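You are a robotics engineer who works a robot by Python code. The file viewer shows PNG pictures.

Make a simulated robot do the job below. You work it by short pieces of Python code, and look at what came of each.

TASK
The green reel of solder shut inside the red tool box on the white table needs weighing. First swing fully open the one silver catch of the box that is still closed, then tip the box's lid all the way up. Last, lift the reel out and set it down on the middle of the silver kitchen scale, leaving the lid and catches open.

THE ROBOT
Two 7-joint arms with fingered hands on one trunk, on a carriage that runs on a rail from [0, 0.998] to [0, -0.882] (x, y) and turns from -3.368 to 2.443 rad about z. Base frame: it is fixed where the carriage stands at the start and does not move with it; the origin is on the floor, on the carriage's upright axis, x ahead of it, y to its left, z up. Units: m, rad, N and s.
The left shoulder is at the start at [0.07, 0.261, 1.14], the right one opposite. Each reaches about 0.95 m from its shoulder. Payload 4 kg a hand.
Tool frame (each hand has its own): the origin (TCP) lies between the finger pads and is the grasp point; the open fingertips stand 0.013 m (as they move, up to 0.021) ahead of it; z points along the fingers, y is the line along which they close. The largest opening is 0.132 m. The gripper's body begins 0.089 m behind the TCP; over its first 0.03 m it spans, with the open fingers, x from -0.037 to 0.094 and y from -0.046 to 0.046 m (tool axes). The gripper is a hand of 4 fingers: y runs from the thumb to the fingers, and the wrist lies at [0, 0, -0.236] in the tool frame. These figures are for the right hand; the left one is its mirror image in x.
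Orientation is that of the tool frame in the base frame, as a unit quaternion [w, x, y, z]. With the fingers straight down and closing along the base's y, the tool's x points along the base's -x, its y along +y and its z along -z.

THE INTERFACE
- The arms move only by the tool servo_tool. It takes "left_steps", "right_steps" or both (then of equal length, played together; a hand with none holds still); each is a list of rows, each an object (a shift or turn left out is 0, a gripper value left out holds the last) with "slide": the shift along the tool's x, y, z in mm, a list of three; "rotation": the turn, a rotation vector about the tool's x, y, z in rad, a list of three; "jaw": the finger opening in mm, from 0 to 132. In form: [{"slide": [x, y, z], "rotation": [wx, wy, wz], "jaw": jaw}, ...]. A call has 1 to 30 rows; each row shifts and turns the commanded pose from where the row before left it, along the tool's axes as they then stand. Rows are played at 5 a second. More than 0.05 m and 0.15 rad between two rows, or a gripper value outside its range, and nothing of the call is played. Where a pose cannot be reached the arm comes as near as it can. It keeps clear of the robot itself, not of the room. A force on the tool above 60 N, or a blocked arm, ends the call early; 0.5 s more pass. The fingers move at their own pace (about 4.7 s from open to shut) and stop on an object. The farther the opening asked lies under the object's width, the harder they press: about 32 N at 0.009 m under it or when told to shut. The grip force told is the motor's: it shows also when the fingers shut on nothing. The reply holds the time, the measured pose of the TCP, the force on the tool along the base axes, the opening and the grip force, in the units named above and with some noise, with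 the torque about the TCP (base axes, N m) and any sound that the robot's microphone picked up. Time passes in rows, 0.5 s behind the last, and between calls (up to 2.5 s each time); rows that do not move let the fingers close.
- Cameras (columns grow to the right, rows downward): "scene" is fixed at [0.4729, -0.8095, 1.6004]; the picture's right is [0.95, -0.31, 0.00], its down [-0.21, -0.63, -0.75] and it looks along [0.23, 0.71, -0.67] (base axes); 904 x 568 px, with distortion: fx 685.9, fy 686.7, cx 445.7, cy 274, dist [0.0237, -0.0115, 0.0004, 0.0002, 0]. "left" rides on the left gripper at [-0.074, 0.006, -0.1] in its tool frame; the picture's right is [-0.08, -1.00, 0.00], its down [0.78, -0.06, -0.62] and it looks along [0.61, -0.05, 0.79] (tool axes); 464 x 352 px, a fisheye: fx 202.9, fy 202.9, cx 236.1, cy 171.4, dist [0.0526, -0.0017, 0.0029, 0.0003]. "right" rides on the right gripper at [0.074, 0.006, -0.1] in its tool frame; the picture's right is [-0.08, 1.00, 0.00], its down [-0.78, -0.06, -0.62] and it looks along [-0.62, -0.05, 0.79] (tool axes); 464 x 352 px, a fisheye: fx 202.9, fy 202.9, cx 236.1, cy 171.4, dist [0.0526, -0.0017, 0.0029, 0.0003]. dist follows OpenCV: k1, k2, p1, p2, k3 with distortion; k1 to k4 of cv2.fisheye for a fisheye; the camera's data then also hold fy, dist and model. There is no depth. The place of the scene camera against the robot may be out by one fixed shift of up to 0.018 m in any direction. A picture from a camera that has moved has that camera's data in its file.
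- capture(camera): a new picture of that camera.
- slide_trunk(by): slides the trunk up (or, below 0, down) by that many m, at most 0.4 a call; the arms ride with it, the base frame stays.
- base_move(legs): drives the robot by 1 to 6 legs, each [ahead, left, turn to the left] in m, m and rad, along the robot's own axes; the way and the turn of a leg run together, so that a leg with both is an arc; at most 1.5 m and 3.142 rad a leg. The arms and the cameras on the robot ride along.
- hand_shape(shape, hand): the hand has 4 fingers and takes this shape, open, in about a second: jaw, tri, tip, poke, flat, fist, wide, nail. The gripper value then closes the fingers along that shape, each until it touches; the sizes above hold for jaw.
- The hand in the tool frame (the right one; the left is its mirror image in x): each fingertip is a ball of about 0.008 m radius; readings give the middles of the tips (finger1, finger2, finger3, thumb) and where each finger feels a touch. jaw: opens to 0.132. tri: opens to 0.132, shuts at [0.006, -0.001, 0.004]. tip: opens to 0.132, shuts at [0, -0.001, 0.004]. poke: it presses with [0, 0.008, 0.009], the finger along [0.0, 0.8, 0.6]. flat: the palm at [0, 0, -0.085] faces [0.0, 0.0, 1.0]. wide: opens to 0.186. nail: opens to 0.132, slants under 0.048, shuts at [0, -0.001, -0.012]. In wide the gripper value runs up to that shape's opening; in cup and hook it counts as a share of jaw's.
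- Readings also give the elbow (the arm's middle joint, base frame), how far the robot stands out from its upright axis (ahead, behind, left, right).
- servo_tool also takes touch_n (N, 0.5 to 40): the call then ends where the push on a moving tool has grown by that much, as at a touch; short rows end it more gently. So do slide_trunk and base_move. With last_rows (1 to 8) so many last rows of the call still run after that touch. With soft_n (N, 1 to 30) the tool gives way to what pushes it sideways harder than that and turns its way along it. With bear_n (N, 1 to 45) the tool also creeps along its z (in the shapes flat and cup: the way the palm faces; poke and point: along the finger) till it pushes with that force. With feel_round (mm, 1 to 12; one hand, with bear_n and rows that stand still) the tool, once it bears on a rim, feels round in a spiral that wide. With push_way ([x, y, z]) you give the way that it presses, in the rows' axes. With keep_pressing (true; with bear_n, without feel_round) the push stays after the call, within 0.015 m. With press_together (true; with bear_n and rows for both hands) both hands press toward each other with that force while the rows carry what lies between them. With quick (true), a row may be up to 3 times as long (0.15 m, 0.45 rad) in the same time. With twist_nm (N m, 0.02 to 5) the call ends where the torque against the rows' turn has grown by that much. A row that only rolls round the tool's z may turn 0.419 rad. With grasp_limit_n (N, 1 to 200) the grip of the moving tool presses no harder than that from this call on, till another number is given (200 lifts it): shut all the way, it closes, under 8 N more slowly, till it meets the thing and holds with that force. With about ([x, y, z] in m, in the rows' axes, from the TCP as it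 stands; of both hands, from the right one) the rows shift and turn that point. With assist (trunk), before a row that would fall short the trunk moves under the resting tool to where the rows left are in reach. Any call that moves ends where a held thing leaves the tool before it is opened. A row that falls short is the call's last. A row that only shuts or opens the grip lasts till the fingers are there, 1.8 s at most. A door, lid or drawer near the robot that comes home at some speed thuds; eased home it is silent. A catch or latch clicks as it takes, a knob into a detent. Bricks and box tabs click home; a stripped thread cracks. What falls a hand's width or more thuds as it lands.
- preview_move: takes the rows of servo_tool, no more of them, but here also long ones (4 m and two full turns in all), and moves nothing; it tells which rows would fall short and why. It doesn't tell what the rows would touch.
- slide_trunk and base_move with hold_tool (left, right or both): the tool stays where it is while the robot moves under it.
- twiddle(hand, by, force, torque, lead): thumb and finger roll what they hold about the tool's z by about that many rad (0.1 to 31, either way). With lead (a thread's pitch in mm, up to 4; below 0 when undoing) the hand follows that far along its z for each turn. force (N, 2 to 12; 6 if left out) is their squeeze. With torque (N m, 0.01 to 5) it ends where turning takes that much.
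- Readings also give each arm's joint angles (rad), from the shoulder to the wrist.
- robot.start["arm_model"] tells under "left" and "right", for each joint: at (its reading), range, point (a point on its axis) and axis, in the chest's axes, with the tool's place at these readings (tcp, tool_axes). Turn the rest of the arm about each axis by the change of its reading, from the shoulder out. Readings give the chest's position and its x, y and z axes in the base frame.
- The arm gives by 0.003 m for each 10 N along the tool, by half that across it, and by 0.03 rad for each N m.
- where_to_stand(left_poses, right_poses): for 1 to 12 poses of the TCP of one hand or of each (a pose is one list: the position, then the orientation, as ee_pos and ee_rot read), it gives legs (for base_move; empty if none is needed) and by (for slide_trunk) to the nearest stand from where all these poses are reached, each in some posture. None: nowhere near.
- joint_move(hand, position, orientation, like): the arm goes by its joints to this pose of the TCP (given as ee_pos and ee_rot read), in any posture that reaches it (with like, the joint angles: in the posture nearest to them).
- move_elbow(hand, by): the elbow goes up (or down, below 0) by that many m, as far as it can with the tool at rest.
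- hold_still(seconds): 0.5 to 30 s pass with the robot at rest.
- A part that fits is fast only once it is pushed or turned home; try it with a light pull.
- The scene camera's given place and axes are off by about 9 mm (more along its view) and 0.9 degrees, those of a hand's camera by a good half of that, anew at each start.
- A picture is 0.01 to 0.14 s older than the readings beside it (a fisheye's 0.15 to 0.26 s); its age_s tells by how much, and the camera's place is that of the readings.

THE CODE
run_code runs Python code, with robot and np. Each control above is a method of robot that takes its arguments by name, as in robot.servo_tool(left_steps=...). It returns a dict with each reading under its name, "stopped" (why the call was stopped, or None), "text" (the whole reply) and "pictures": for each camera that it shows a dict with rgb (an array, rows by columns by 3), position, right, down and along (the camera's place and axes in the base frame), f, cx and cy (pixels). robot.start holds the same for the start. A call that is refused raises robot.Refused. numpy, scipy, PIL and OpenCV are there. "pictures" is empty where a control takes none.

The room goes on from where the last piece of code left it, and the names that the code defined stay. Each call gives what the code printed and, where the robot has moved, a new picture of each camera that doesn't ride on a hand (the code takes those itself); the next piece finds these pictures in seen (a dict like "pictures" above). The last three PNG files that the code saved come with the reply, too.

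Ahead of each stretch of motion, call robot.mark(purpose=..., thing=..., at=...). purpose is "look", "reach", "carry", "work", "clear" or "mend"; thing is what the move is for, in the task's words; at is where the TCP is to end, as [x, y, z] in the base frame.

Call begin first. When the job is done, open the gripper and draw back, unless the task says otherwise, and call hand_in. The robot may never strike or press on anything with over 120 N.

Request:
begin()

```text
The code runs in /workdir/runs/start0.
t: 0.0
left_ee_pos: [0.5587, 0.0094, 1.2938]
left_ee_rot: [0.001, 0.0, 1.0, 0.0]
left_ft_force: [0.1, -0.7, 0.4]
left_moment: [0.04, 0.04, 0.0]
left_width: 0.1319
left_gripper_force: 0.0
left_shape: jaw
left_fingertips: [[-0.023, 0.0744, 0.0052], [-0.0006, 0.0736, 0.0053], [0.0221, 0.0742, 0.0049], [0.0002, -0.0752, 0.0035]]
left_joint angles: [2.267, -0.01, -1.775, 0.623, -0.977, 2.011, -0.874]
left_elbow: [0.36, 0.2248, 1.3707]
right_ee_pos: [0.4653, -0.4824, 1.2429]
right_ee_rot: [0.0, 0.0, 1.0, 0.0]
right_ft_force: [0.1, 0.6, 0.0]
right_moment: [-0.01, 0.01, -0.04]
right_width: 0.1318
right_gripper_force: 0.0
right_shape: jaw
right_fingertips: [[0.023, 0.0742, 0.0048], [0.0002, 0.0739, 0.0048], [-0.0234, 0.0744, 0.0046], [0.0006, -0.0739, 0.0045]]
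right_joint angles: [-0.124, 2.45, 0.073, 1.337, -0.7, 1.674, 1.48]
right_elbow: [0.1383, -0.4972, 1.4219]
trunk travel left (down, up): [-0.617, 0.323]
robot x, y, heading: [0.0018, 0.0048, -0.0]
stands out: [0.658, 0.219, 1.208, 1.092]
chest position: [-0.0007, -0.0001, 1.14]
chest axes: [[1.0, 0.0, 0.0], [0.0, 1.0, 0.0], [0.0, 0.0, 1.0]]
at 0 s; pictures: scene
```

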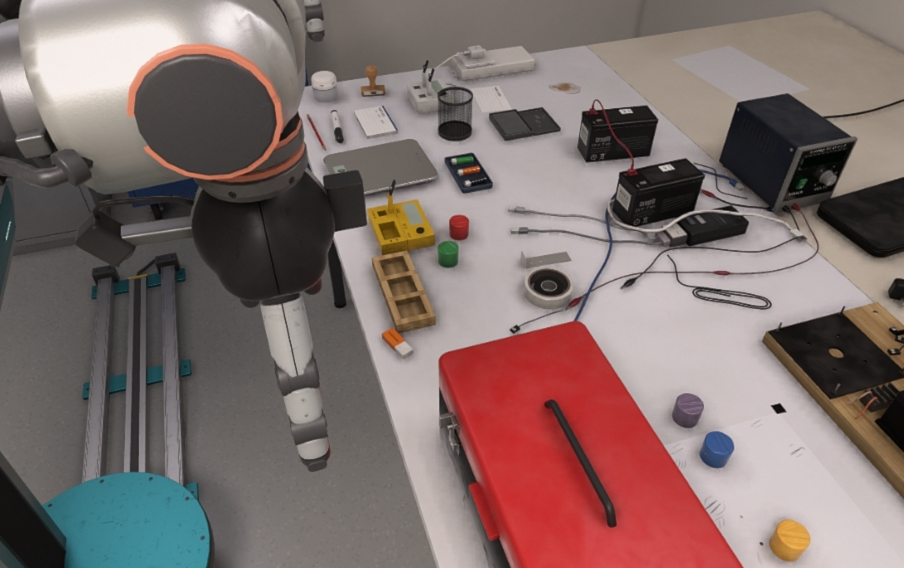

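```python
from PIL import Image
import cv2
print(robot.start.keys())
print(robot.start['arm_model'])
def save(p,name,scale=1):
    im=Image.fromarray(p['rgb'])
    if scale!=1: im=im.resize((int(im.width*scale),int(im.height*scale)),Image.LANCZOS)
    im.save(name)
P={}
for c in ['scene','left','right']:
    r=robot.capture(camera=c)
    p=r['pictures'][c]
    P[c]=p
    print(c,{k:v for k,v in p.items() if k!='rgb'})
    save(p,c+'0.png',2)
print(r['text'])
```

```text
dict_keys(['stopped', 'text', 't', 'left_ee_pos', 'left_ee_rot', 'left_ft_force', 'left_moment', 'left_width', 'left_gripper_force', 'left_shape', 'left_fingertips', 'left_joint angles', 'left_elbow', 'right_ee_pos', 'right_ee_rot', 'right_ft_force', 'right_moment', 'right_width', 'right_gripper_force', 'right_shape', 'right_fingertips', 'right_joint angles', 'right_elbow', 'trunk travel left (down, up)', 'robot x, y, heading', 'stands out', 'chest position', 'chest axes', 'pictures', 'arm_model'])
{'left': {'at': [2.26806, -0.01117, -1.77517, 0.62343, -0.97721, 2.00992, -0.87371], 'range': [[-1.15192, 2.96706], [-0.40143, 2.56563], [-2.56563, 2.56563], [0.03491, 2.51327], [-2.86234, 2.86234], [-2.00713, 2.00713], [-3.00197, 3.00197]], 'point': [[0.07, 0.1879, 0.0], [0.07, 0.261, 0.0], [0.1557, 0.2598, 0.0718], [0.3594, 0.2262, 0.2341], [0.4437, 0.1895, 0.2951], [0.558, 0.0094, 0.3908], [0.5581, 0.0094, 0.3358]], 'axis': [[0.0, -1.0, 0.0], [-0.6421, 0.0, 0.7666], [-0.7666, 0.0112, -0.6421], [0.6305, 0.203, -0.7492], [-0.6936, 0.5806, -0.4263], [0.6415, 0.7671, 0.0011], [-0.0017, 0.0, 1.0]], 'slides': [False, False, False, False, False, False, False], 'tcp': [0.5584, 0.0094, 0.1545], 'tool_axes': [[-1.0, -0.0006, -0.0017], [-0.0006, 1.0, 0.0], [0.0017, 0.0, -1.0]]}, 'right': {'at': [-0.12322, 2.45044, 0.07383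, 1.33762, -0.699, 1.67325, 1.47969], 'range': [[-1.15192, 2.96706], [-0.40143, 2.56563], [-2.56563, 2.56563], [0.03491, 2.51327], [-2.86234, 2.86234], [-2.00713, 2.00713], [-3.00197, 3.00197]], 'point': [[0.07, -0.188, 0.0], [0.07, -0.2611, 0.0], [0.0806, -0.3323, 0.0855], [0.1365, -0.4968, 0.2825], [0.2369, -0.5264, 0.3173], [0.4654, -0.4826, 0.3404], [0.4654, -0.4826, 0.2854]], 'axis': [[0.0, -1.0, 0.0], [-0.9924, 0.0, 0.1229], [0.0947, -0.6374, 0.7647], [0.0049, 0.7684, 0.6399], [0.9904, -0.0921, 0.1029], [0.0926, 0.9957, -0.0002], [0.0006, -0.0002, -1.0]], 'slides': [False, False, False, False, False, False, False], 'tcp': [0.4655, -0.4826, 0.104], 'tool_axes': [[-1.0, 0.0015, -0.0006], [0.0015, 1.0, -0.0002], [0.0006, -0.0002, -1.0]]}}
scene {'position': array([ 0.4729, -0.8095,  1.6004]), 'right': array([ 0.9501, -0.3121,  0.    ]), 'down': array([-0.208 , -0.6332, -0.7455]), 'along': array([ 0.2326,  0.7083, -0.6665]), 'f': 685.9, 'cx': 445.7, 'cy': 274.0, 'fy': 686.7, 'dist': array([ 0.0237, -0.0115,  0.0004,  0.0002,  0.    ]), 'model': 'radial', 'age_s': 0.047}
left {'position': array([0.6325, 0.0161, 1.3949]), 'right': array([ 0.0779, -0.997 ,  0.0015]), 'down': array([-0.7868, -0.0606,  0.6143]), 'along': array([-0.6124, -0.0491, -0.7891]), 'f': 202.9, 'cx': 236.1, 'cy': 171.4, 'fy': 202.9, 'dist': array([ 0.0526, -0.0017,  0.0029,  0.0003]), 'model': 'fisheye', 'age_s': 0.218}
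right {'position': array([ 0.3929, -0.4765,  1.3438]), 'right': array([ 7.900e-02,  9.969e-01, -1.000e-04]), 'down': array([ 0.7846, -0.0621,  0.6169]), 'along': array([ 0.6149, -0.0488, -0.7871]), 'f': 202.9, 'cx': 236.1, 'cy': 171.4, 'fy': 202.9, 'dist': array([ 0.0526, -0.0017,  0.0029,  0.0003]), 'model': 'fisheye', 'age_s': 0.213}
taken
at 0 s; pictures: scene0.png, left0.png, right0.png
```

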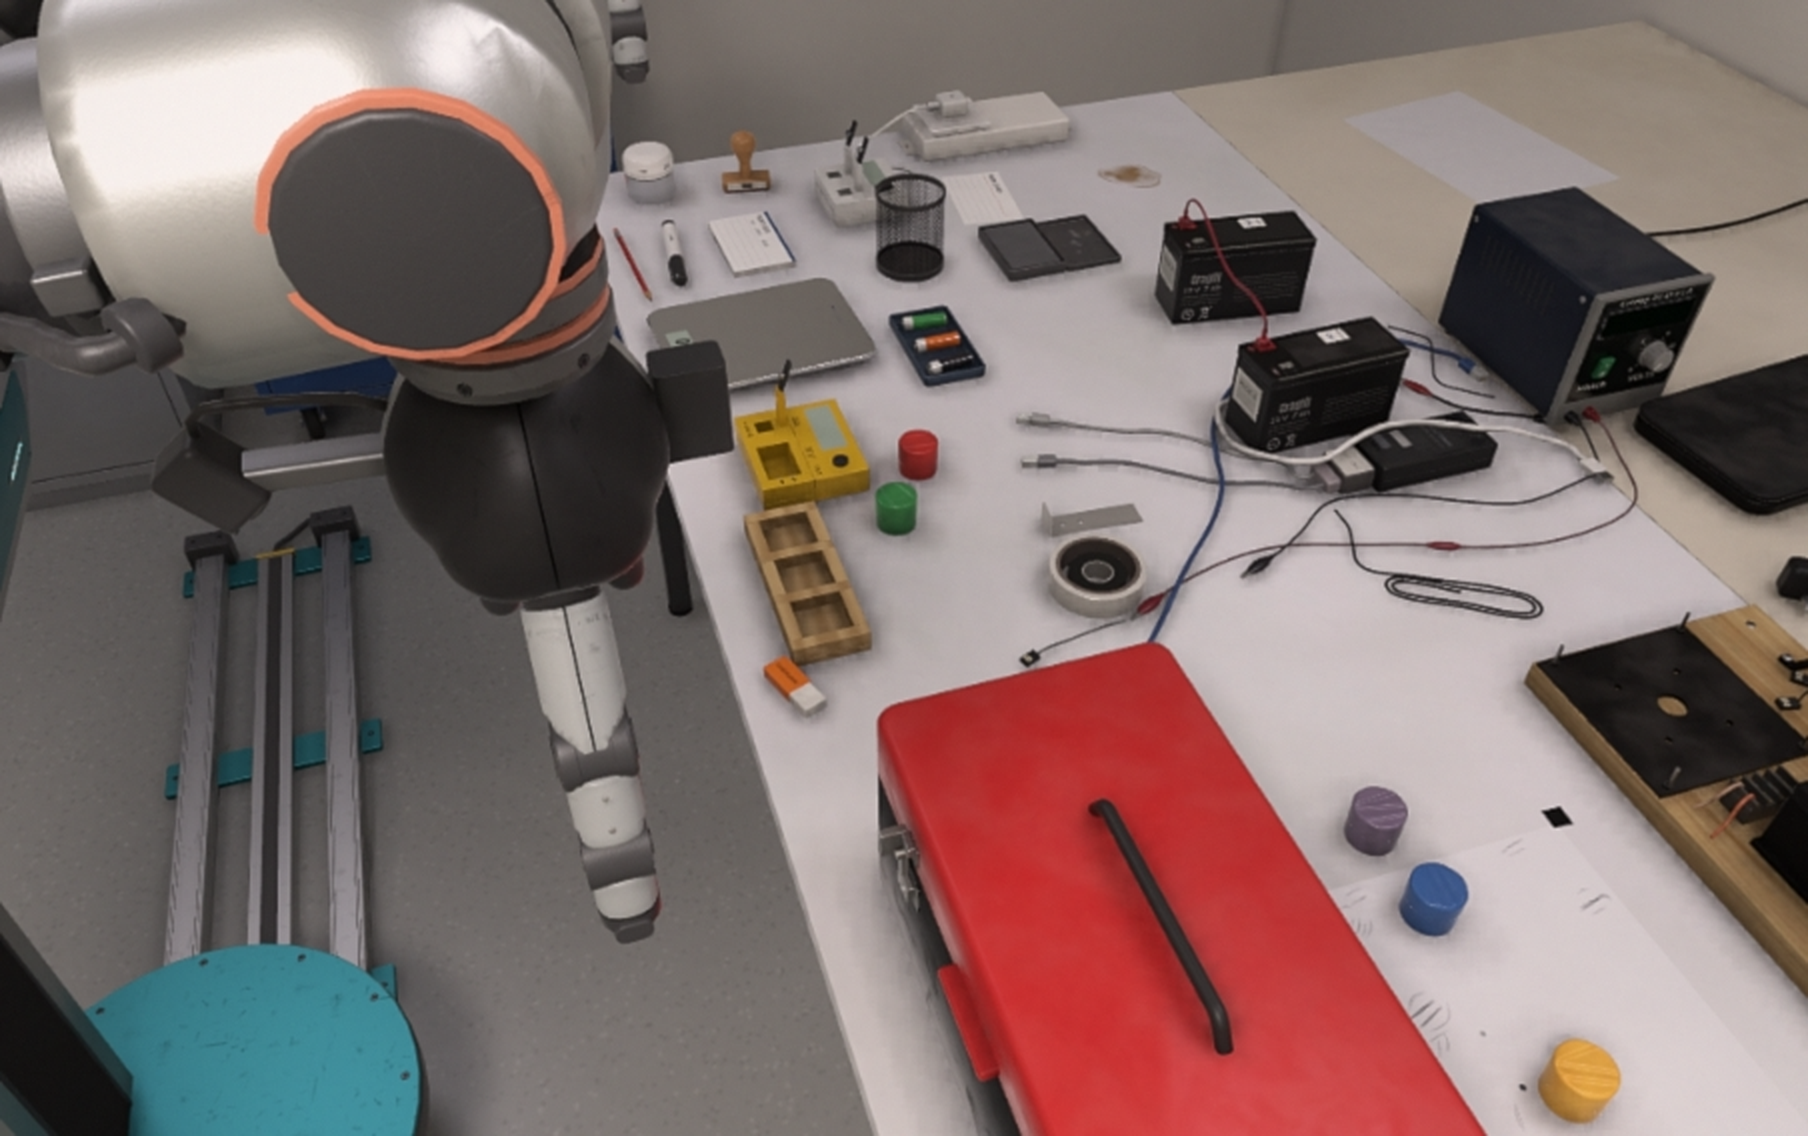

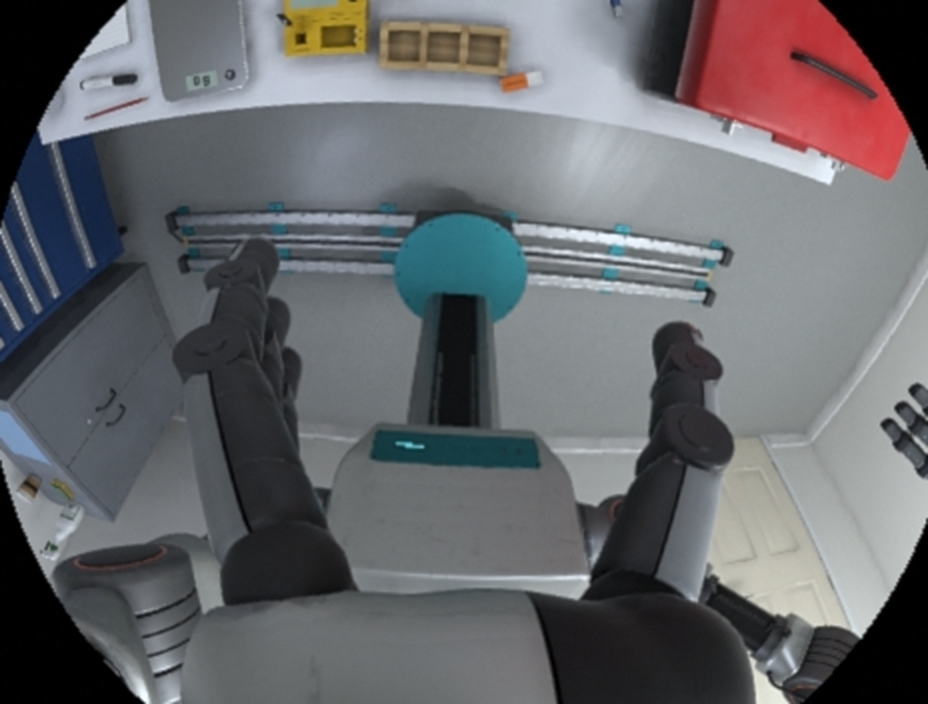

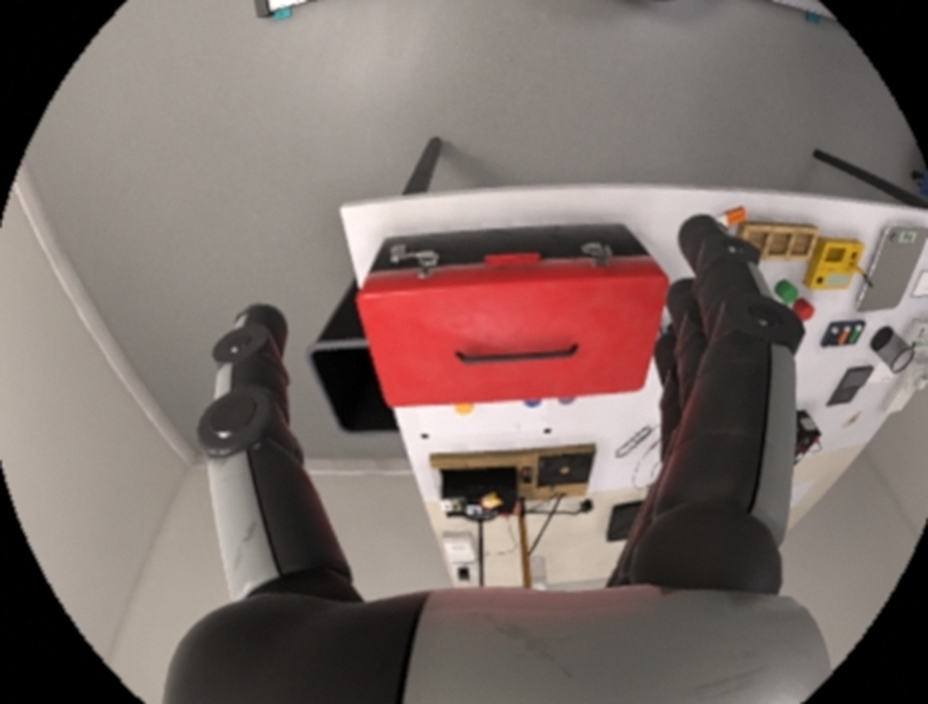

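```python
from scipy.spatial.transform import Rotation as Rot
def K(p): return np.array([[p['f'],0,p['cx']],[0,p.get('fy',p['f']),p['cy']],[0,0,1.]])
def Rc(p): return np.array([p['right'],p['down'],p['along']]).T
def ray(p,u,v):
    pt=np.array([[[u,v]]],float)
    if p['model']=='fisheye':
        # own inverse to allow >90deg
        x=(u-p['cx'])/p['f']; y=(v-p['cy'])/p['fy']; td=np.hypot(x,y); th=td; k=p['dist']
        for _ in range(30):
            f=th*(1+k[0]*th**2+k[1]*th**4+k[2]*th**6+k[3]*th**8)-td
            df=1+3*k[0]*th**2+5*k[1]*th**4+7*k[2]*th**6+9*k[3]*th**8
            th-=f/df
        d=np.array([np.sin(th)*x/max(td,1e-9),np.sin(th)*y/max(td,1e-9),np.cos(th)])
    else:
        n=cv2.undistortPoints(pt,K(p),np.array(p['dist']))[0,0]
        d=np.array([n[0],n[1],1.])
    d=Rc(p)@d
    return np.array(p['position']),d/np.linalg.norm(d)
def proj(p,X):
    X=np.atleast_2d(np.array(X,float))
    c=(X-p['position'])@Rc(p)
    if p['model']=='fisheye':
        r=np.hypot(c[:,0],c[:,1]); th=np.arctan2(r,c[:,2]); k=p['dist']
        td=th*(1+k[0]*th**2+k[1]*th**4+k[2]*th**6+k[3]*th**8)
        return np.c_[p['cx']+p['f']*td*c[:,0]/np.maximum(r,1e-9),p['cy']+p['fy']*td*c[:,1]/np.maximum(r,1e-9)]
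    return cv2.projectPoints(c,np.zeros(3),np.zeros(3),K(p),np.array(p['dist']))[0][:,0]
def onz(p,u,v,z):
    o,d=ray(p,u,v); return o+d*(z-o[2])/d[2]
def tri(*obs):
    A=np.zeros((3,3));b=np.zeros(3);rs=[]
    for p,u,v in obs:
        o,d=ray(p,u,v);M=np.eye(3)-np.outer(d,d);A+=M;b+=M@o;rs.append((o,M))
    X=np.linalg.solve(A,b)
    return X.round(4),[round(float(np.linalg.norm(M@(X-o))),4) for o,M in rs]
def crop(p,box,s,name,grid=10,gamma=1.0):
    x0,y0,x1,y1=box
    a=p['rgb'] if isinstance(p,dict) else p
    a=(255*(a/255.)**gamma).astype(np.uint8)
    im=Image.fromarray(a[y0:y1,x0:x1]).resize(((x1-x0)*s,(y1-y0)*s),Image.BICUBIC)
    from PIL import ImageDraw
    d=ImageDraw.Draw(im)
    if grid:
        for x in range((x0+grid-1)//grid*grid,x1,grid):
            X=(x-x0+.5)*s; d.line([(X,0),(X,8)],fill=(0,255,0)); d.text((X+2,8),str(x),fill=(0,255,0))
        for y in range((y0+grid-1)//grid*grid,y1,grid):
            Y=(y-y0+.5)*s; d.line([(0,Y),(8,Y)],fill=(0,255,0)); d.text((10,Y-5),str(y),fill=(0,255,0))
    im.save(name); return im
def avgcap(c,n=8):
    ps=[robot.capture(camera=c)['pictures'][c] for _ in range(n)]
    p=dict(ps[-1]); p['rgb']=np.mean([q['rgb'] for q in ps],0).round().astype(np.uint8)
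    for k in ['position','right','down','along']: p[k]=np.mean([q[k] for q in ps],0)
    return p
for c in P: P[c]=avgcap(c)
P0=dict(P)
crop(P['right'],(165,90,345,215),7,'a.png')
crop(P['scene'],(400,330,560,568),5,'b.png',gamma=0.7)
crop(P['left'],(310,0,464,110),8,'c.png')
```

```text
at 0 s; pictures: a.png, b.png, c.png
```

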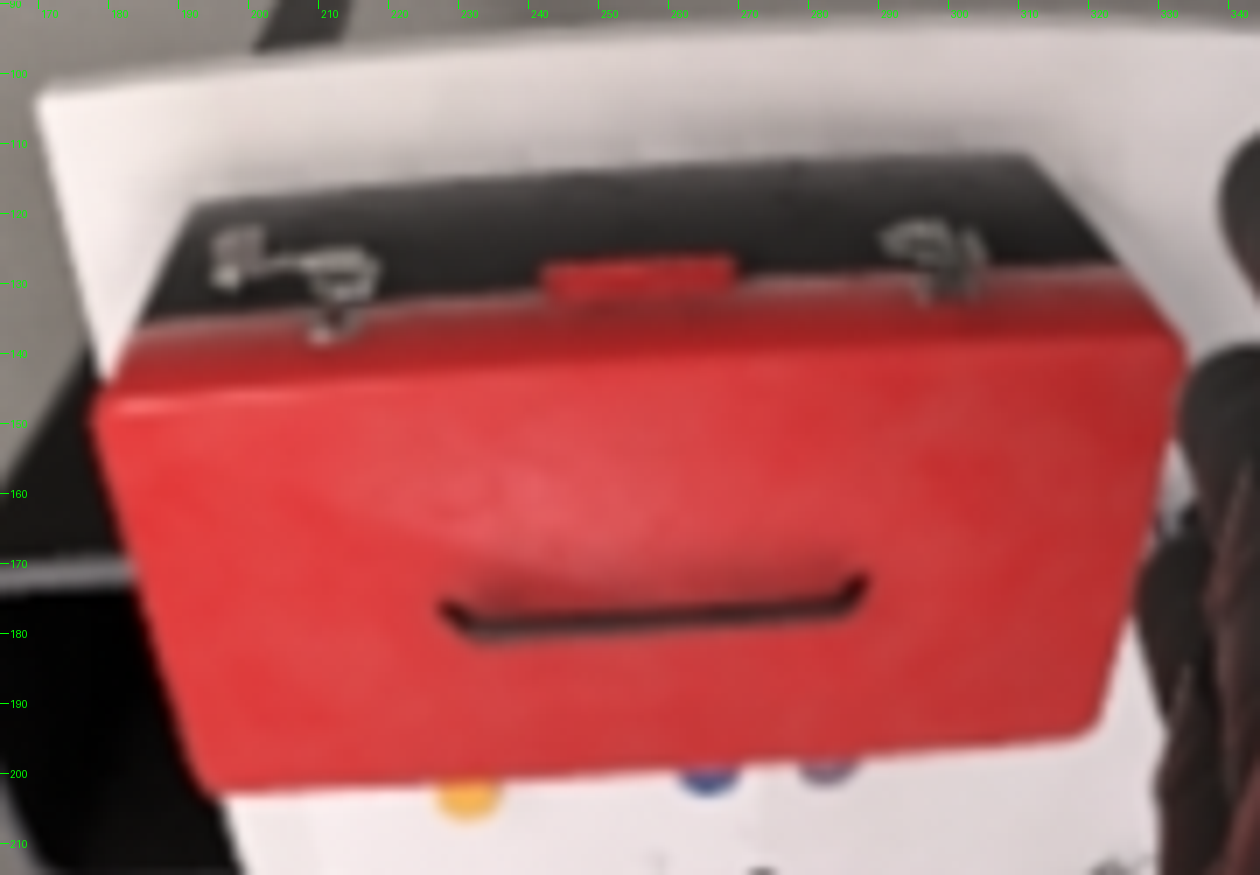

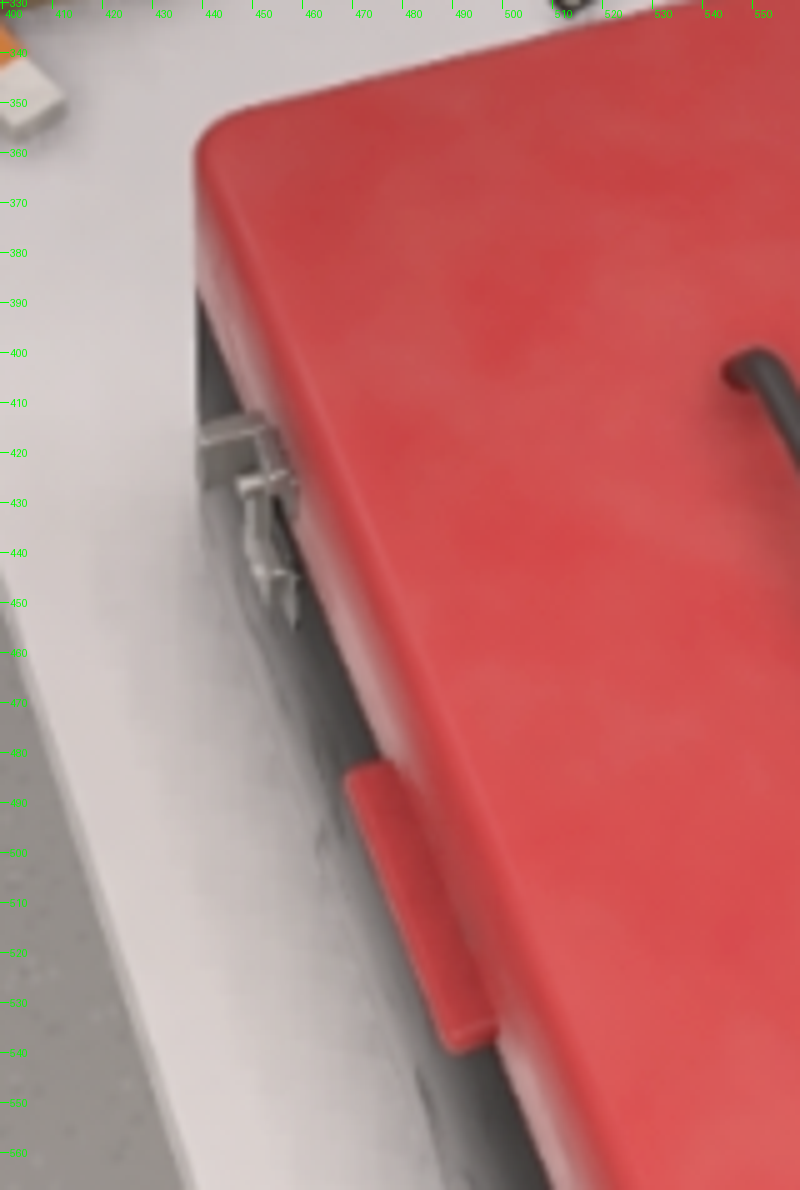

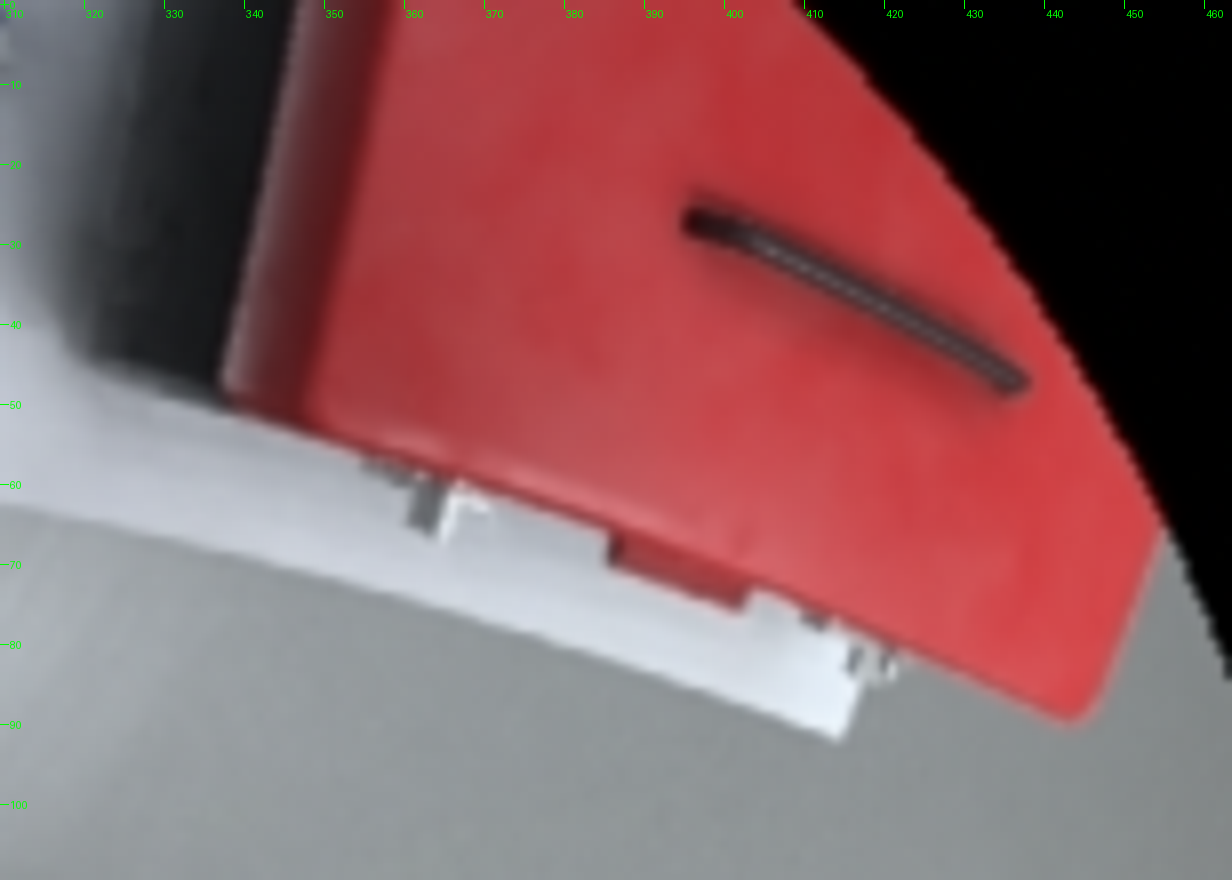

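```python
S,L,R=P0['scene'],P0['left'],P0['right']
print('table corner',tri((R,169.5,103),(L,414.5,92)))
print('lid front-left corner',tri((R,333,139),(S,441,357),(L,349,51)))
print('lid back-left corner',tri((R,321,194),(S,579,322)))
print('lid front-right',tri((R,178.5,147.5),(L,444.5,89)))
print('lip left outer',tri((R,269.3,127),(S,469.5,484),(L,386,70)))
print('lip right outer',tri((R,242,128),(S,490,538),(L,402,75.3)))
print('handle left foot',tri((R,287,172.5),(S,547,404),(L,396,27)))
print('handle right foot',tri((R,228.5,176.5),(S,611.5,523)))
print('eraser',tri((R,368,108),(S,393,338),(L,257,41)))
print('box bottom left',tri((R,311,111.7),(S,439.5,428),(L,320,44)))
print('tab tip',tri((S,440,418),(L,364.5,66.5)))
crop(P['scene'],(425,400,475,465),16,'b.png',grid=5,gamma=0.8)
crop(P['right'],(280,112,320,142),24,'a.png',grid=5)
crop(P['right'],(187,115,227,145),24,'c.png',grid=5)
```

```text
table corner (array([ 0.5755, -0.702 ,  0.7362]), [0.0012, 0.0012])
lid front-left corner (array([ 0.6438, -0.2477,  0.923 ]), [0.0059, 0.0093, 0.0046])
lid back-left corner (array([ 0.8576, -0.233 ,  0.904 ]), [0.0071, 0.0071])
lid front-right (array([ 0.6373, -0.64  ,  0.9157]), [0.0024, 0.0024])
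lip left outer (array([ 0.6259, -0.4064,  0.8785]), [0.0059, 0.0102, 0.0055])
lip right outer (array([ 0.6261, -0.475 ,  0.8755]), [0.007, 0.0101, 0.0046])
handle left foot (array([ 0.7402, -0.3626,  0.9259]), [0.0061, 0.0108, 0.0058])
handle right foot (array([ 0.7465, -0.5212,  0.9216]), [0.0072, 0.0072])
eraser (array([ 0.6226, -0.0468,  0.7599]), [0.0073, 0.0108, 0.0046])
box bottom left (array([ 0.6434, -0.2429,  0.7505]), [0.0144, 0.0146, 0.004])
tab tip (array([ 0.6196, -0.3167,  0.9007]), [0.0074, 0.0074])
at 0 s; pictures: b.png, a.png, c.png
```

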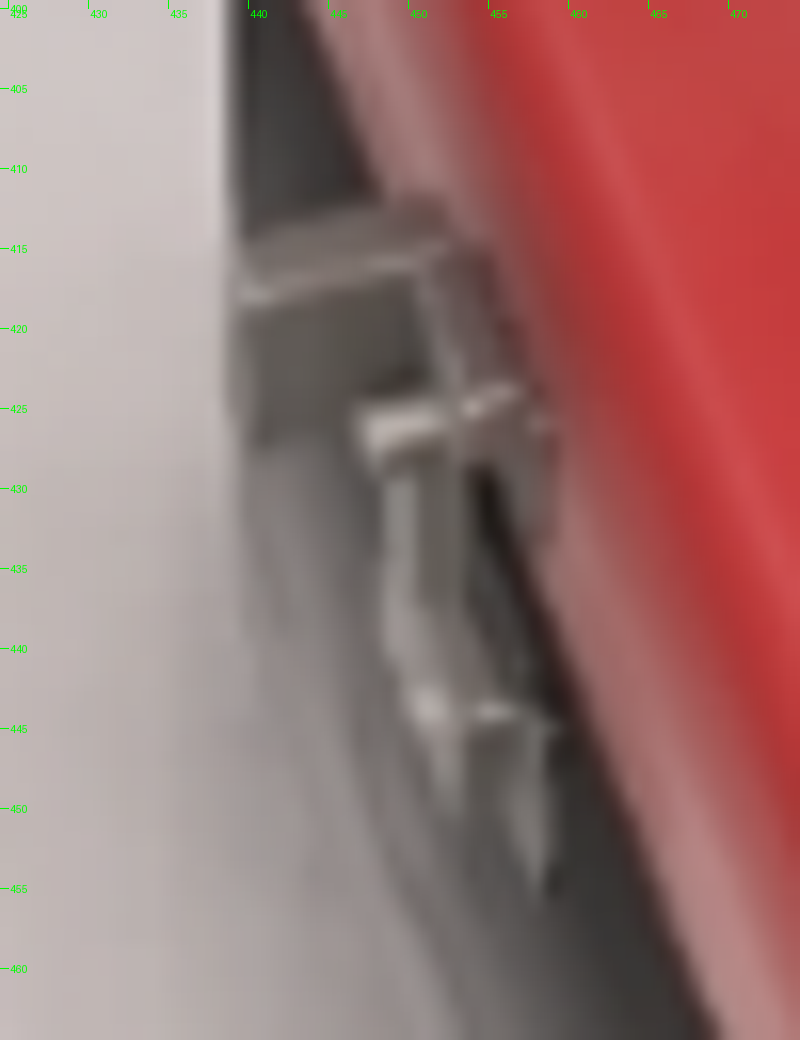

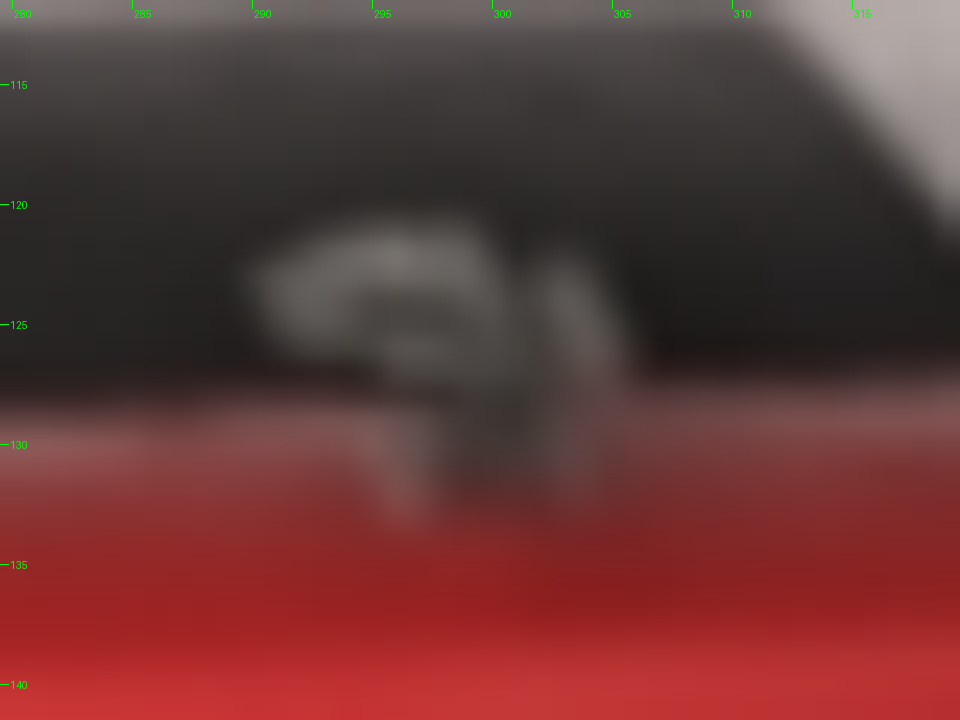

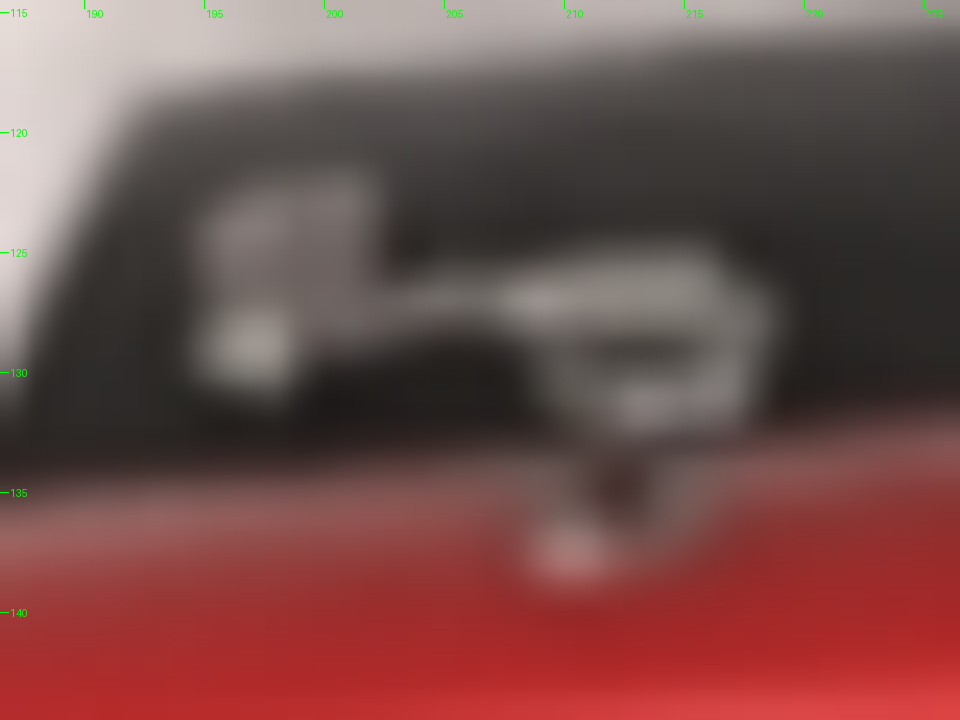

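```python
from scipy.spatial.transform import Slerp
def q2R(q): return Rot.from_quat([q[1],q[2],q[3],q[0]]).as_matrix()
def R2q(R):
    q=Rot.from_matrix(R).as_quat(); return [q[3],q[0],q[1],q[2]]
def Rt(pitch,roll=0,yaw=0):
    p,r,w=np.radians([pitch,roll,yaw])
    z=np.array([np.cos(p)*np.cos(w),np.cos(p)*np.sin(w),-np.sin(p)]); y=np.array([-np.sin(w),np.cos(w),0]); x=np.cross(y,z)
    return np.c_[x,y,z]@Rot.from_rotvec([0,0,r]).as_matrix()
last=robot.start
def pose(r=None,h='right'):
    r=r or last
    return np.array(r[h+'_ee_pos']),q2R(r[h+'_ee_rot'])
def rows_from(poses,start=None,jaws=None):
    p,R=start or pose(); rows=[]
    for i,(p2,R2) in enumerate(poses):
        row={'slide':(R.T@(np.array(p2)-p)*1000).round(3).tolist(),'rotation':Rot.from_matrix(R.T@R2).as_rotvec().round(5).tolist()}
        if jaws is not None:
            j=jaws[i] if hasattr(jaws,'__len__') else jaws
            if j is not None: row['jaw']=float(j)
        rows.append(row); p,R=np.array(p2),R2
    return rows
def line(a,b,n,ease=True,via=None):
    s=np.arange(1,n+1)/n
    if ease: s=0.5*s+0.5*(3*s**2-2*s**3)
    sl=Slerp([0,1],Rot.from_matrix([a[1],b[1]]))
    A,B=np.array(a[0]),np.array(b[0]); C=(A+B)/2 if via is None else np.array(via)
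    return [((1-t)**2*A+2*t*(1-t)*C+t*t*B,sl(min(t,1)).as_matrix()) for t in s]
def show(r,h='right'):
    print('stopped:',r['stopped'],'t',r['t'])
    for k in r:
        if k.startswith(h) or k in('sound','sounds','chest position','robot x, y, heading'): print(' ',k,r[k])
def tips(r=None,h='right'):
    r=r or last; p,R=pose(r,h); return p+np.array(r[h+'_fingertips'])@R.T
for roll in (90,-90):
    seq=[([0.54,-0.34,1.0],Rt(45)),([0.56,-0.30,0.91],Rt(20)),([0.61,-0.30,0.895],Rt(20)),([0.61,-0.25,0.855],Rt(20)),([0.58,-0.44,0.885],Rt(10,roll)),([0.625,-0.44,0.878],Rt(10,roll)),([0.69,-0.44,1.04],Rt(30,roll)),([0.855,-0.44,1.105],Rt(45,roll)),([0.91,-0.44,1.10],Rt(45,roll))]
    r=robot.preview_move(right_steps=rows_from(seq)); print(r['text'])
crop(P['right'],(0,80,464,352),3,'a.png',grid=20,gamma=0.6)
```

```text
right hand would fall short: row 2, 3, 4, 5, 6, 7, 8, 9 (row 2: joint 1, 7 at its end (1 is at the shoulder); short by 0.05 m and 0.209 rad; another posture of the arm reaches the last pose; with assist the robot looks for a place from which the rows are in reach)
right fingertips at the last pose, as now bent (base frame): [[0.966, -0.418, 1.15], [0.966, -0.441, 1.15], [0.966, -0.464, 1.15], [0.86, -0.441, 1.045]]
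right hand would fall short: row 2, 3, 4, 5, 6, 7, 9 (row 2: joint 1, 7 at its end (1 is at the shoulder); short by 0.05 m and 0.209 rad; another posture of the arm reaches the last pose; with assist the robot looks for a place from which the rows are in reach)
right fingertips at the last pose, as now bent (base frame): [[0.862, -0.464, 1.045], [0.862, -0.441, 1.045], [0.862, -0.418, 1.045], [0.966, -0.441, 1.151]]
at 0 s; pictures: scene, a.png
```

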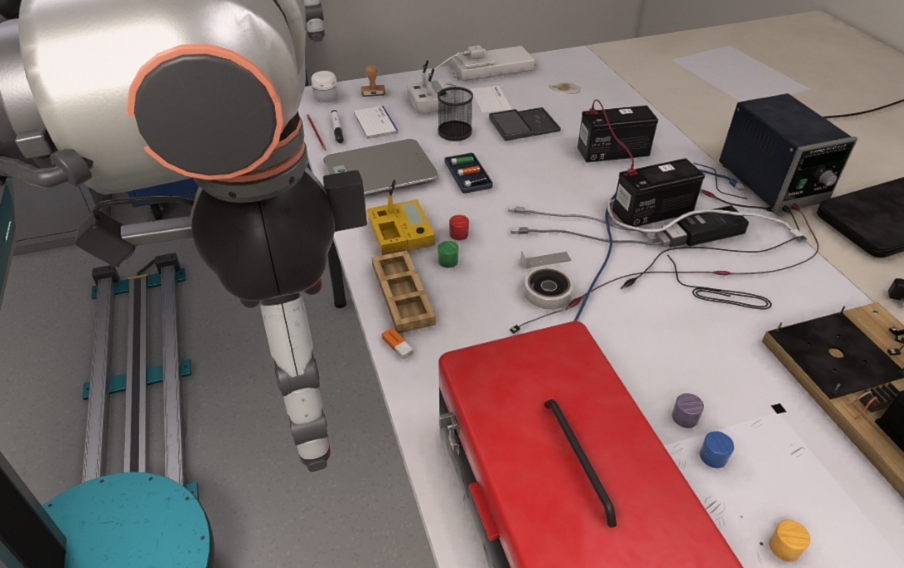

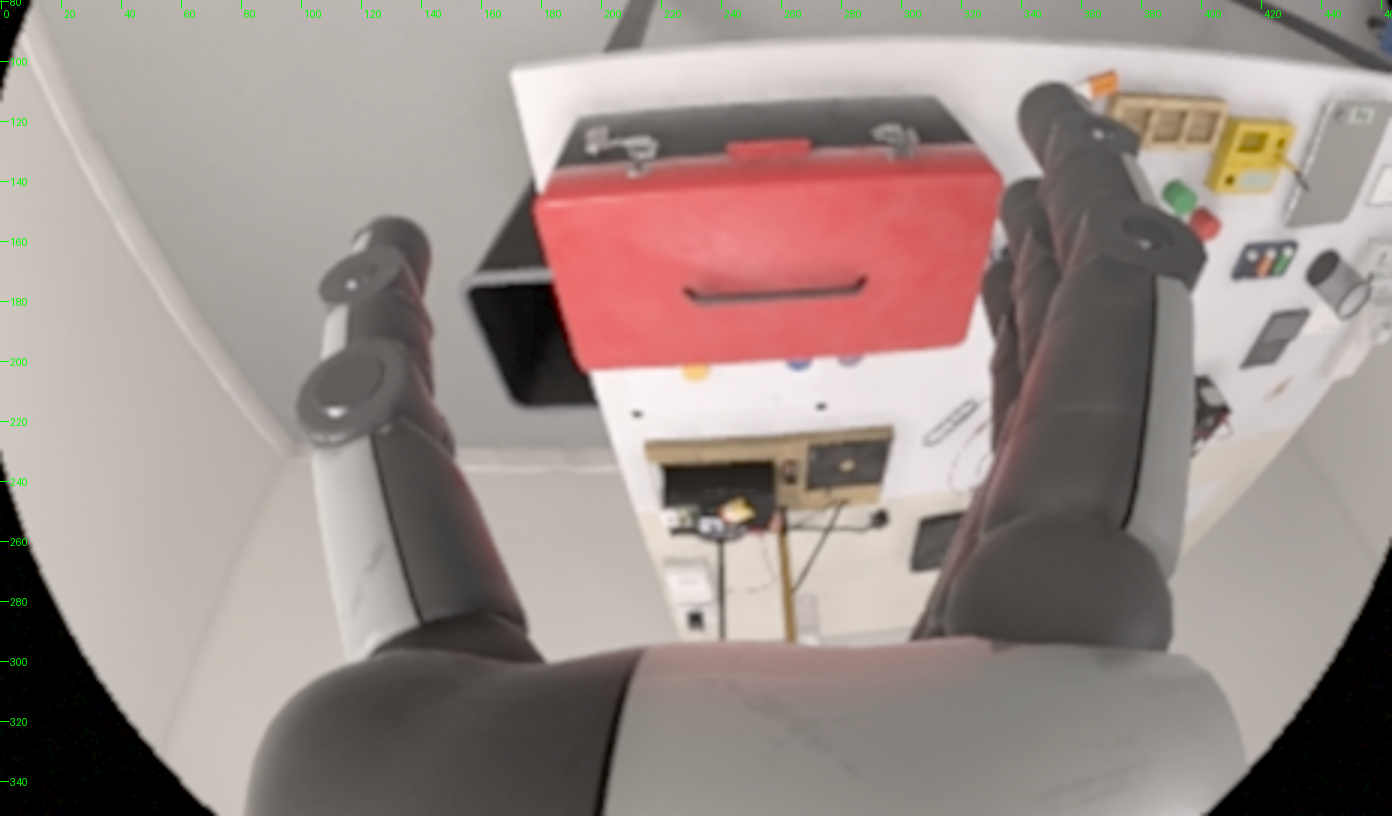

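```python
from scipy.optimize import least_squares
AM=robot.start['arm_model']
def fk(q,h='right',chest=(0,0,1.14),all=False):
    m=AM[h]; Rm=np.eye(3); t=np.zeros(3); pts=[]
    for i in range(7):
        a=np.array(m['axis'][i]); a/=np.linalg.norm(a); c=np.array(m['point'][i])
        pts.append(Rm@c+t+chest)
        Ri=Rot.from_rotvec(a*(q[i]-m['at'][i])).as_matrix()
        t=t+Rm@(c-Ri@c); Rm=Rm@Ri
    p=Rm@np.array(m['tcp'])+t+chest; Rr=Rm@np.array(m['tool_axes']).T
    return (p,Rr,np.array(pts)) if all else (p,Rr)
def ik(p,R,q0,h='right',chest=(0,0,1.14),w=0.003):
    lo,hi=np.array(AM[h]['range']).T
    q0=np.clip(q0,lo+1e-3,hi-1e-3)
    def f(q):
        a,b=fk(q,h,chest)
        return np.r_[a-p,0.3*Rot.from_matrix(R.T@b).as_rotvec(),w*(q-q0)]
    s=least_squares(f,q0,bounds=(lo,hi))
    return s.x,np.linalg.norm(s.fun[:6])
np.set_printoptions(precision=3,suppress=True,linewidth=160)
rng=np.random.default_rng(0)
lo,hi=np.array(AM['right']['range']).T
qs=np.array(last['right_joint angles'])
for nm,(p,R_) in {'mid':([0.54,-0.34,1.0],Rt(45)),'pre':([0.56,-0.30,0.92],Rt(25))}.items():
    print(nm)
    out=[]
    for k in range(25):
        q,e=ik(np.array(p),R_,rng.uniform(lo,hi) if k else qs)
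        if e<0.002: out.append((np.linalg.norm(q-qs),q))
    for d,q in sorted(out,key=lambda x:x[0])[:14]:
        path=np.array([fk(qs+(q-qs)*t)[0] for t in np.linspace(0,1,21)])
        u=path[-1]-path[0];u/=np.linalg.norm(u)
        dev=np.linalg.norm(np.cross(path-path[0],u),axis=1).max()
        print(round(d,2),q,'elbow',fk(q,all=True)[2][3],'dev',round(dev,3),path[10])
```

```text
mid
2.32 [-0.531  2.023  0.567  2.232 -2.015  0.907  2.781] elbow [ 0.183 -0.589  1.28 ] dev 0.08 [ 0.516 -0.471  1.066]
2.33 [-0.534  2.021  0.572  2.232 -2.017  0.91   2.781] elbow [ 0.183 -0.589  1.279] dev 0.08 [ 0.516 -0.471  1.066]
2.41 [-0.791  1.889  0.901  2.233 -2.03   1.057  2.675] elbow [ 0.183 -0.607  1.224] dev 0.065 [ 0.515 -0.443  1.048]
2.69 [-0.313  2.529 -0.218  2.452  0.131 -0.503  0.814] elbow [ 0.192 -0.481  1.417] dev 0.081 [ 0.57  -0.329  1.103]
2.9 [ 0.509  0.545  0.2    2.3   -2.499  2.007  1.814] elbow [ 0.251 -0.459  0.88 ] dev 0.191 [ 0.417 -0.528  0.995]
3.16 [-0.344  2.242 -0.021  2.513  0.499 -0.721  0.326] elbow [ 0.177 -0.553  1.347] dev 0.14 [ 0.592 -0.291  1.142]
3.63 [ 1.957  1.321 -1.788  2.234 -2.049  1.173  2.593] elbow [ 0.185 -0.615  1.179] dev 0.257 [ 0.383 -0.6    0.999]
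4.46 [ 2.54   1.169 -2.478  2.231 -2.018  0.96   2.742] elbow [ 0.183 -0.597  1.261] dev 0.271 [ 0.408 -0.572  0.954]
4.92 [-0.334  2.566  0.141  2.252 -2.186  0.459 -2.945] elbow [ 0.203 -0.46   1.427] dev 0.102 [ 0.548 -0.508  1.118]
5.41 [ 2.606 -0.286  2.566  2.234 -1.111 -0.713  2.679] elbow [ 0.277 -0.173  1.438] dev 0.7 [-0.223 -0.654  1.43 ]
5.41 [ 2.606 -0.286  2.566  2.234 -1.111 -0.713  2.679] elbow [ 0.277 -0.173  1.438] dev 0.7 [-0.223 -0.654  1.43 ]
5.41 [ 2.606 -0.287  2.566  2.233 -1.112 -0.713  2.681] elbow [ 0.277 -0.172  1.438] dev 0.7 [-0.223 -0.654  1.43 ]
pre
3.07 [ 0.067  0.574  0.071  2.392 -2.798  1.28   1.953] elbow [ 0.122 -0.465  0.831] dev 0.226 [ 0.451 -0.527  0.897]
3.23 [-0.888  2.566 -0.072  2.396 -0.326 -1.235  1.181] elbow [ 0.331 -0.466  1.312] dev 0.091 [ 0.629 -0.334  1.004]
3.32 [-1.035  2.215  0.217  2.404 -0.285 -1.205  0.757] elbow [ 0.283 -0.555  1.231] dev 0.093 [ 0.629 -0.302  1.003]
3.41 [-1.152  2.103  0.378  2.407 -0.268 -1.198  0.608] elbow [ 0.264 -0.576  1.194] dev 0.099 [ 0.628 -0.283  1.001]
3.41 [-1.152  2.104  0.377  2.407 -0.268 -1.2    0.609] elbow [ 0.264 -0.576  1.194] dev 0.099 [ 0.628 -0.283  1.001]
3.83 [ 0.172 -0.401  0.613  2.401 -2.843  1.419  0.859] elbow [ 0.155 -0.132  0.8  ] dev 0.168 [ 0.494 -0.45   0.906]
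3.83 [ 0.172 -0.401  0.612  2.401 -2.845  1.419  0.859] elbow [ 0.155 -0.132  0.8  ] dev 0.169 [ 0.494 -0.45   0.906]
3.83 [ 0.172 -0.401  0.612  2.402 -2.845  1.419  0.86 ] elbow [ 0.155 -0.132  0.8  ] dev 0.169 [ 0.494 -0.45   0.906]
4.2 [ 1.074  1.231 -1.712  2.419 -0.207 -1.201  0.124] elbow [ 0.203 -0.602  1.063] dev 0.145 [ 0.575 -0.515  1.036]
4.21 [ 1.086  1.232 -1.726  2.419 -0.209 -1.201  0.129] elbow [ 0.203 -0.602  1.064] dev 0.146 [ 0.574 -0.516  1.035]
4.3 [ 1.228  1.231 -1.881  2.418 -0.213 -1.2    0.182] elbow [ 0.21  -0.602  1.08 ] dev 0.153 [ 0.569 -0.524  1.03 ]
4.57 [ 1.575  1.198 -2.27   2.414 -0.234 -1.197  0.33 ] elbow [ 0.228 -0.599  1.12 ] dev 0.17 [ 0.559 -0.534  1.011]
4.81 [ 1.83   1.125 -2.566  2.41  -0.251 -1.197  0.474] elbow [ 0.247 -0.59   1.16 ] dev 0.182 [ 0.557 -0.527  0.989]
5.51 [ 2.167 -0.353  2.566  2.394 -0.332 -1.367  2.232] elbow [ 0.379 -0.148  1.318] dev 0.704 [-0.21  -0.692  1.432]
at 0 s; pictures: none, as the robot has not moved
```

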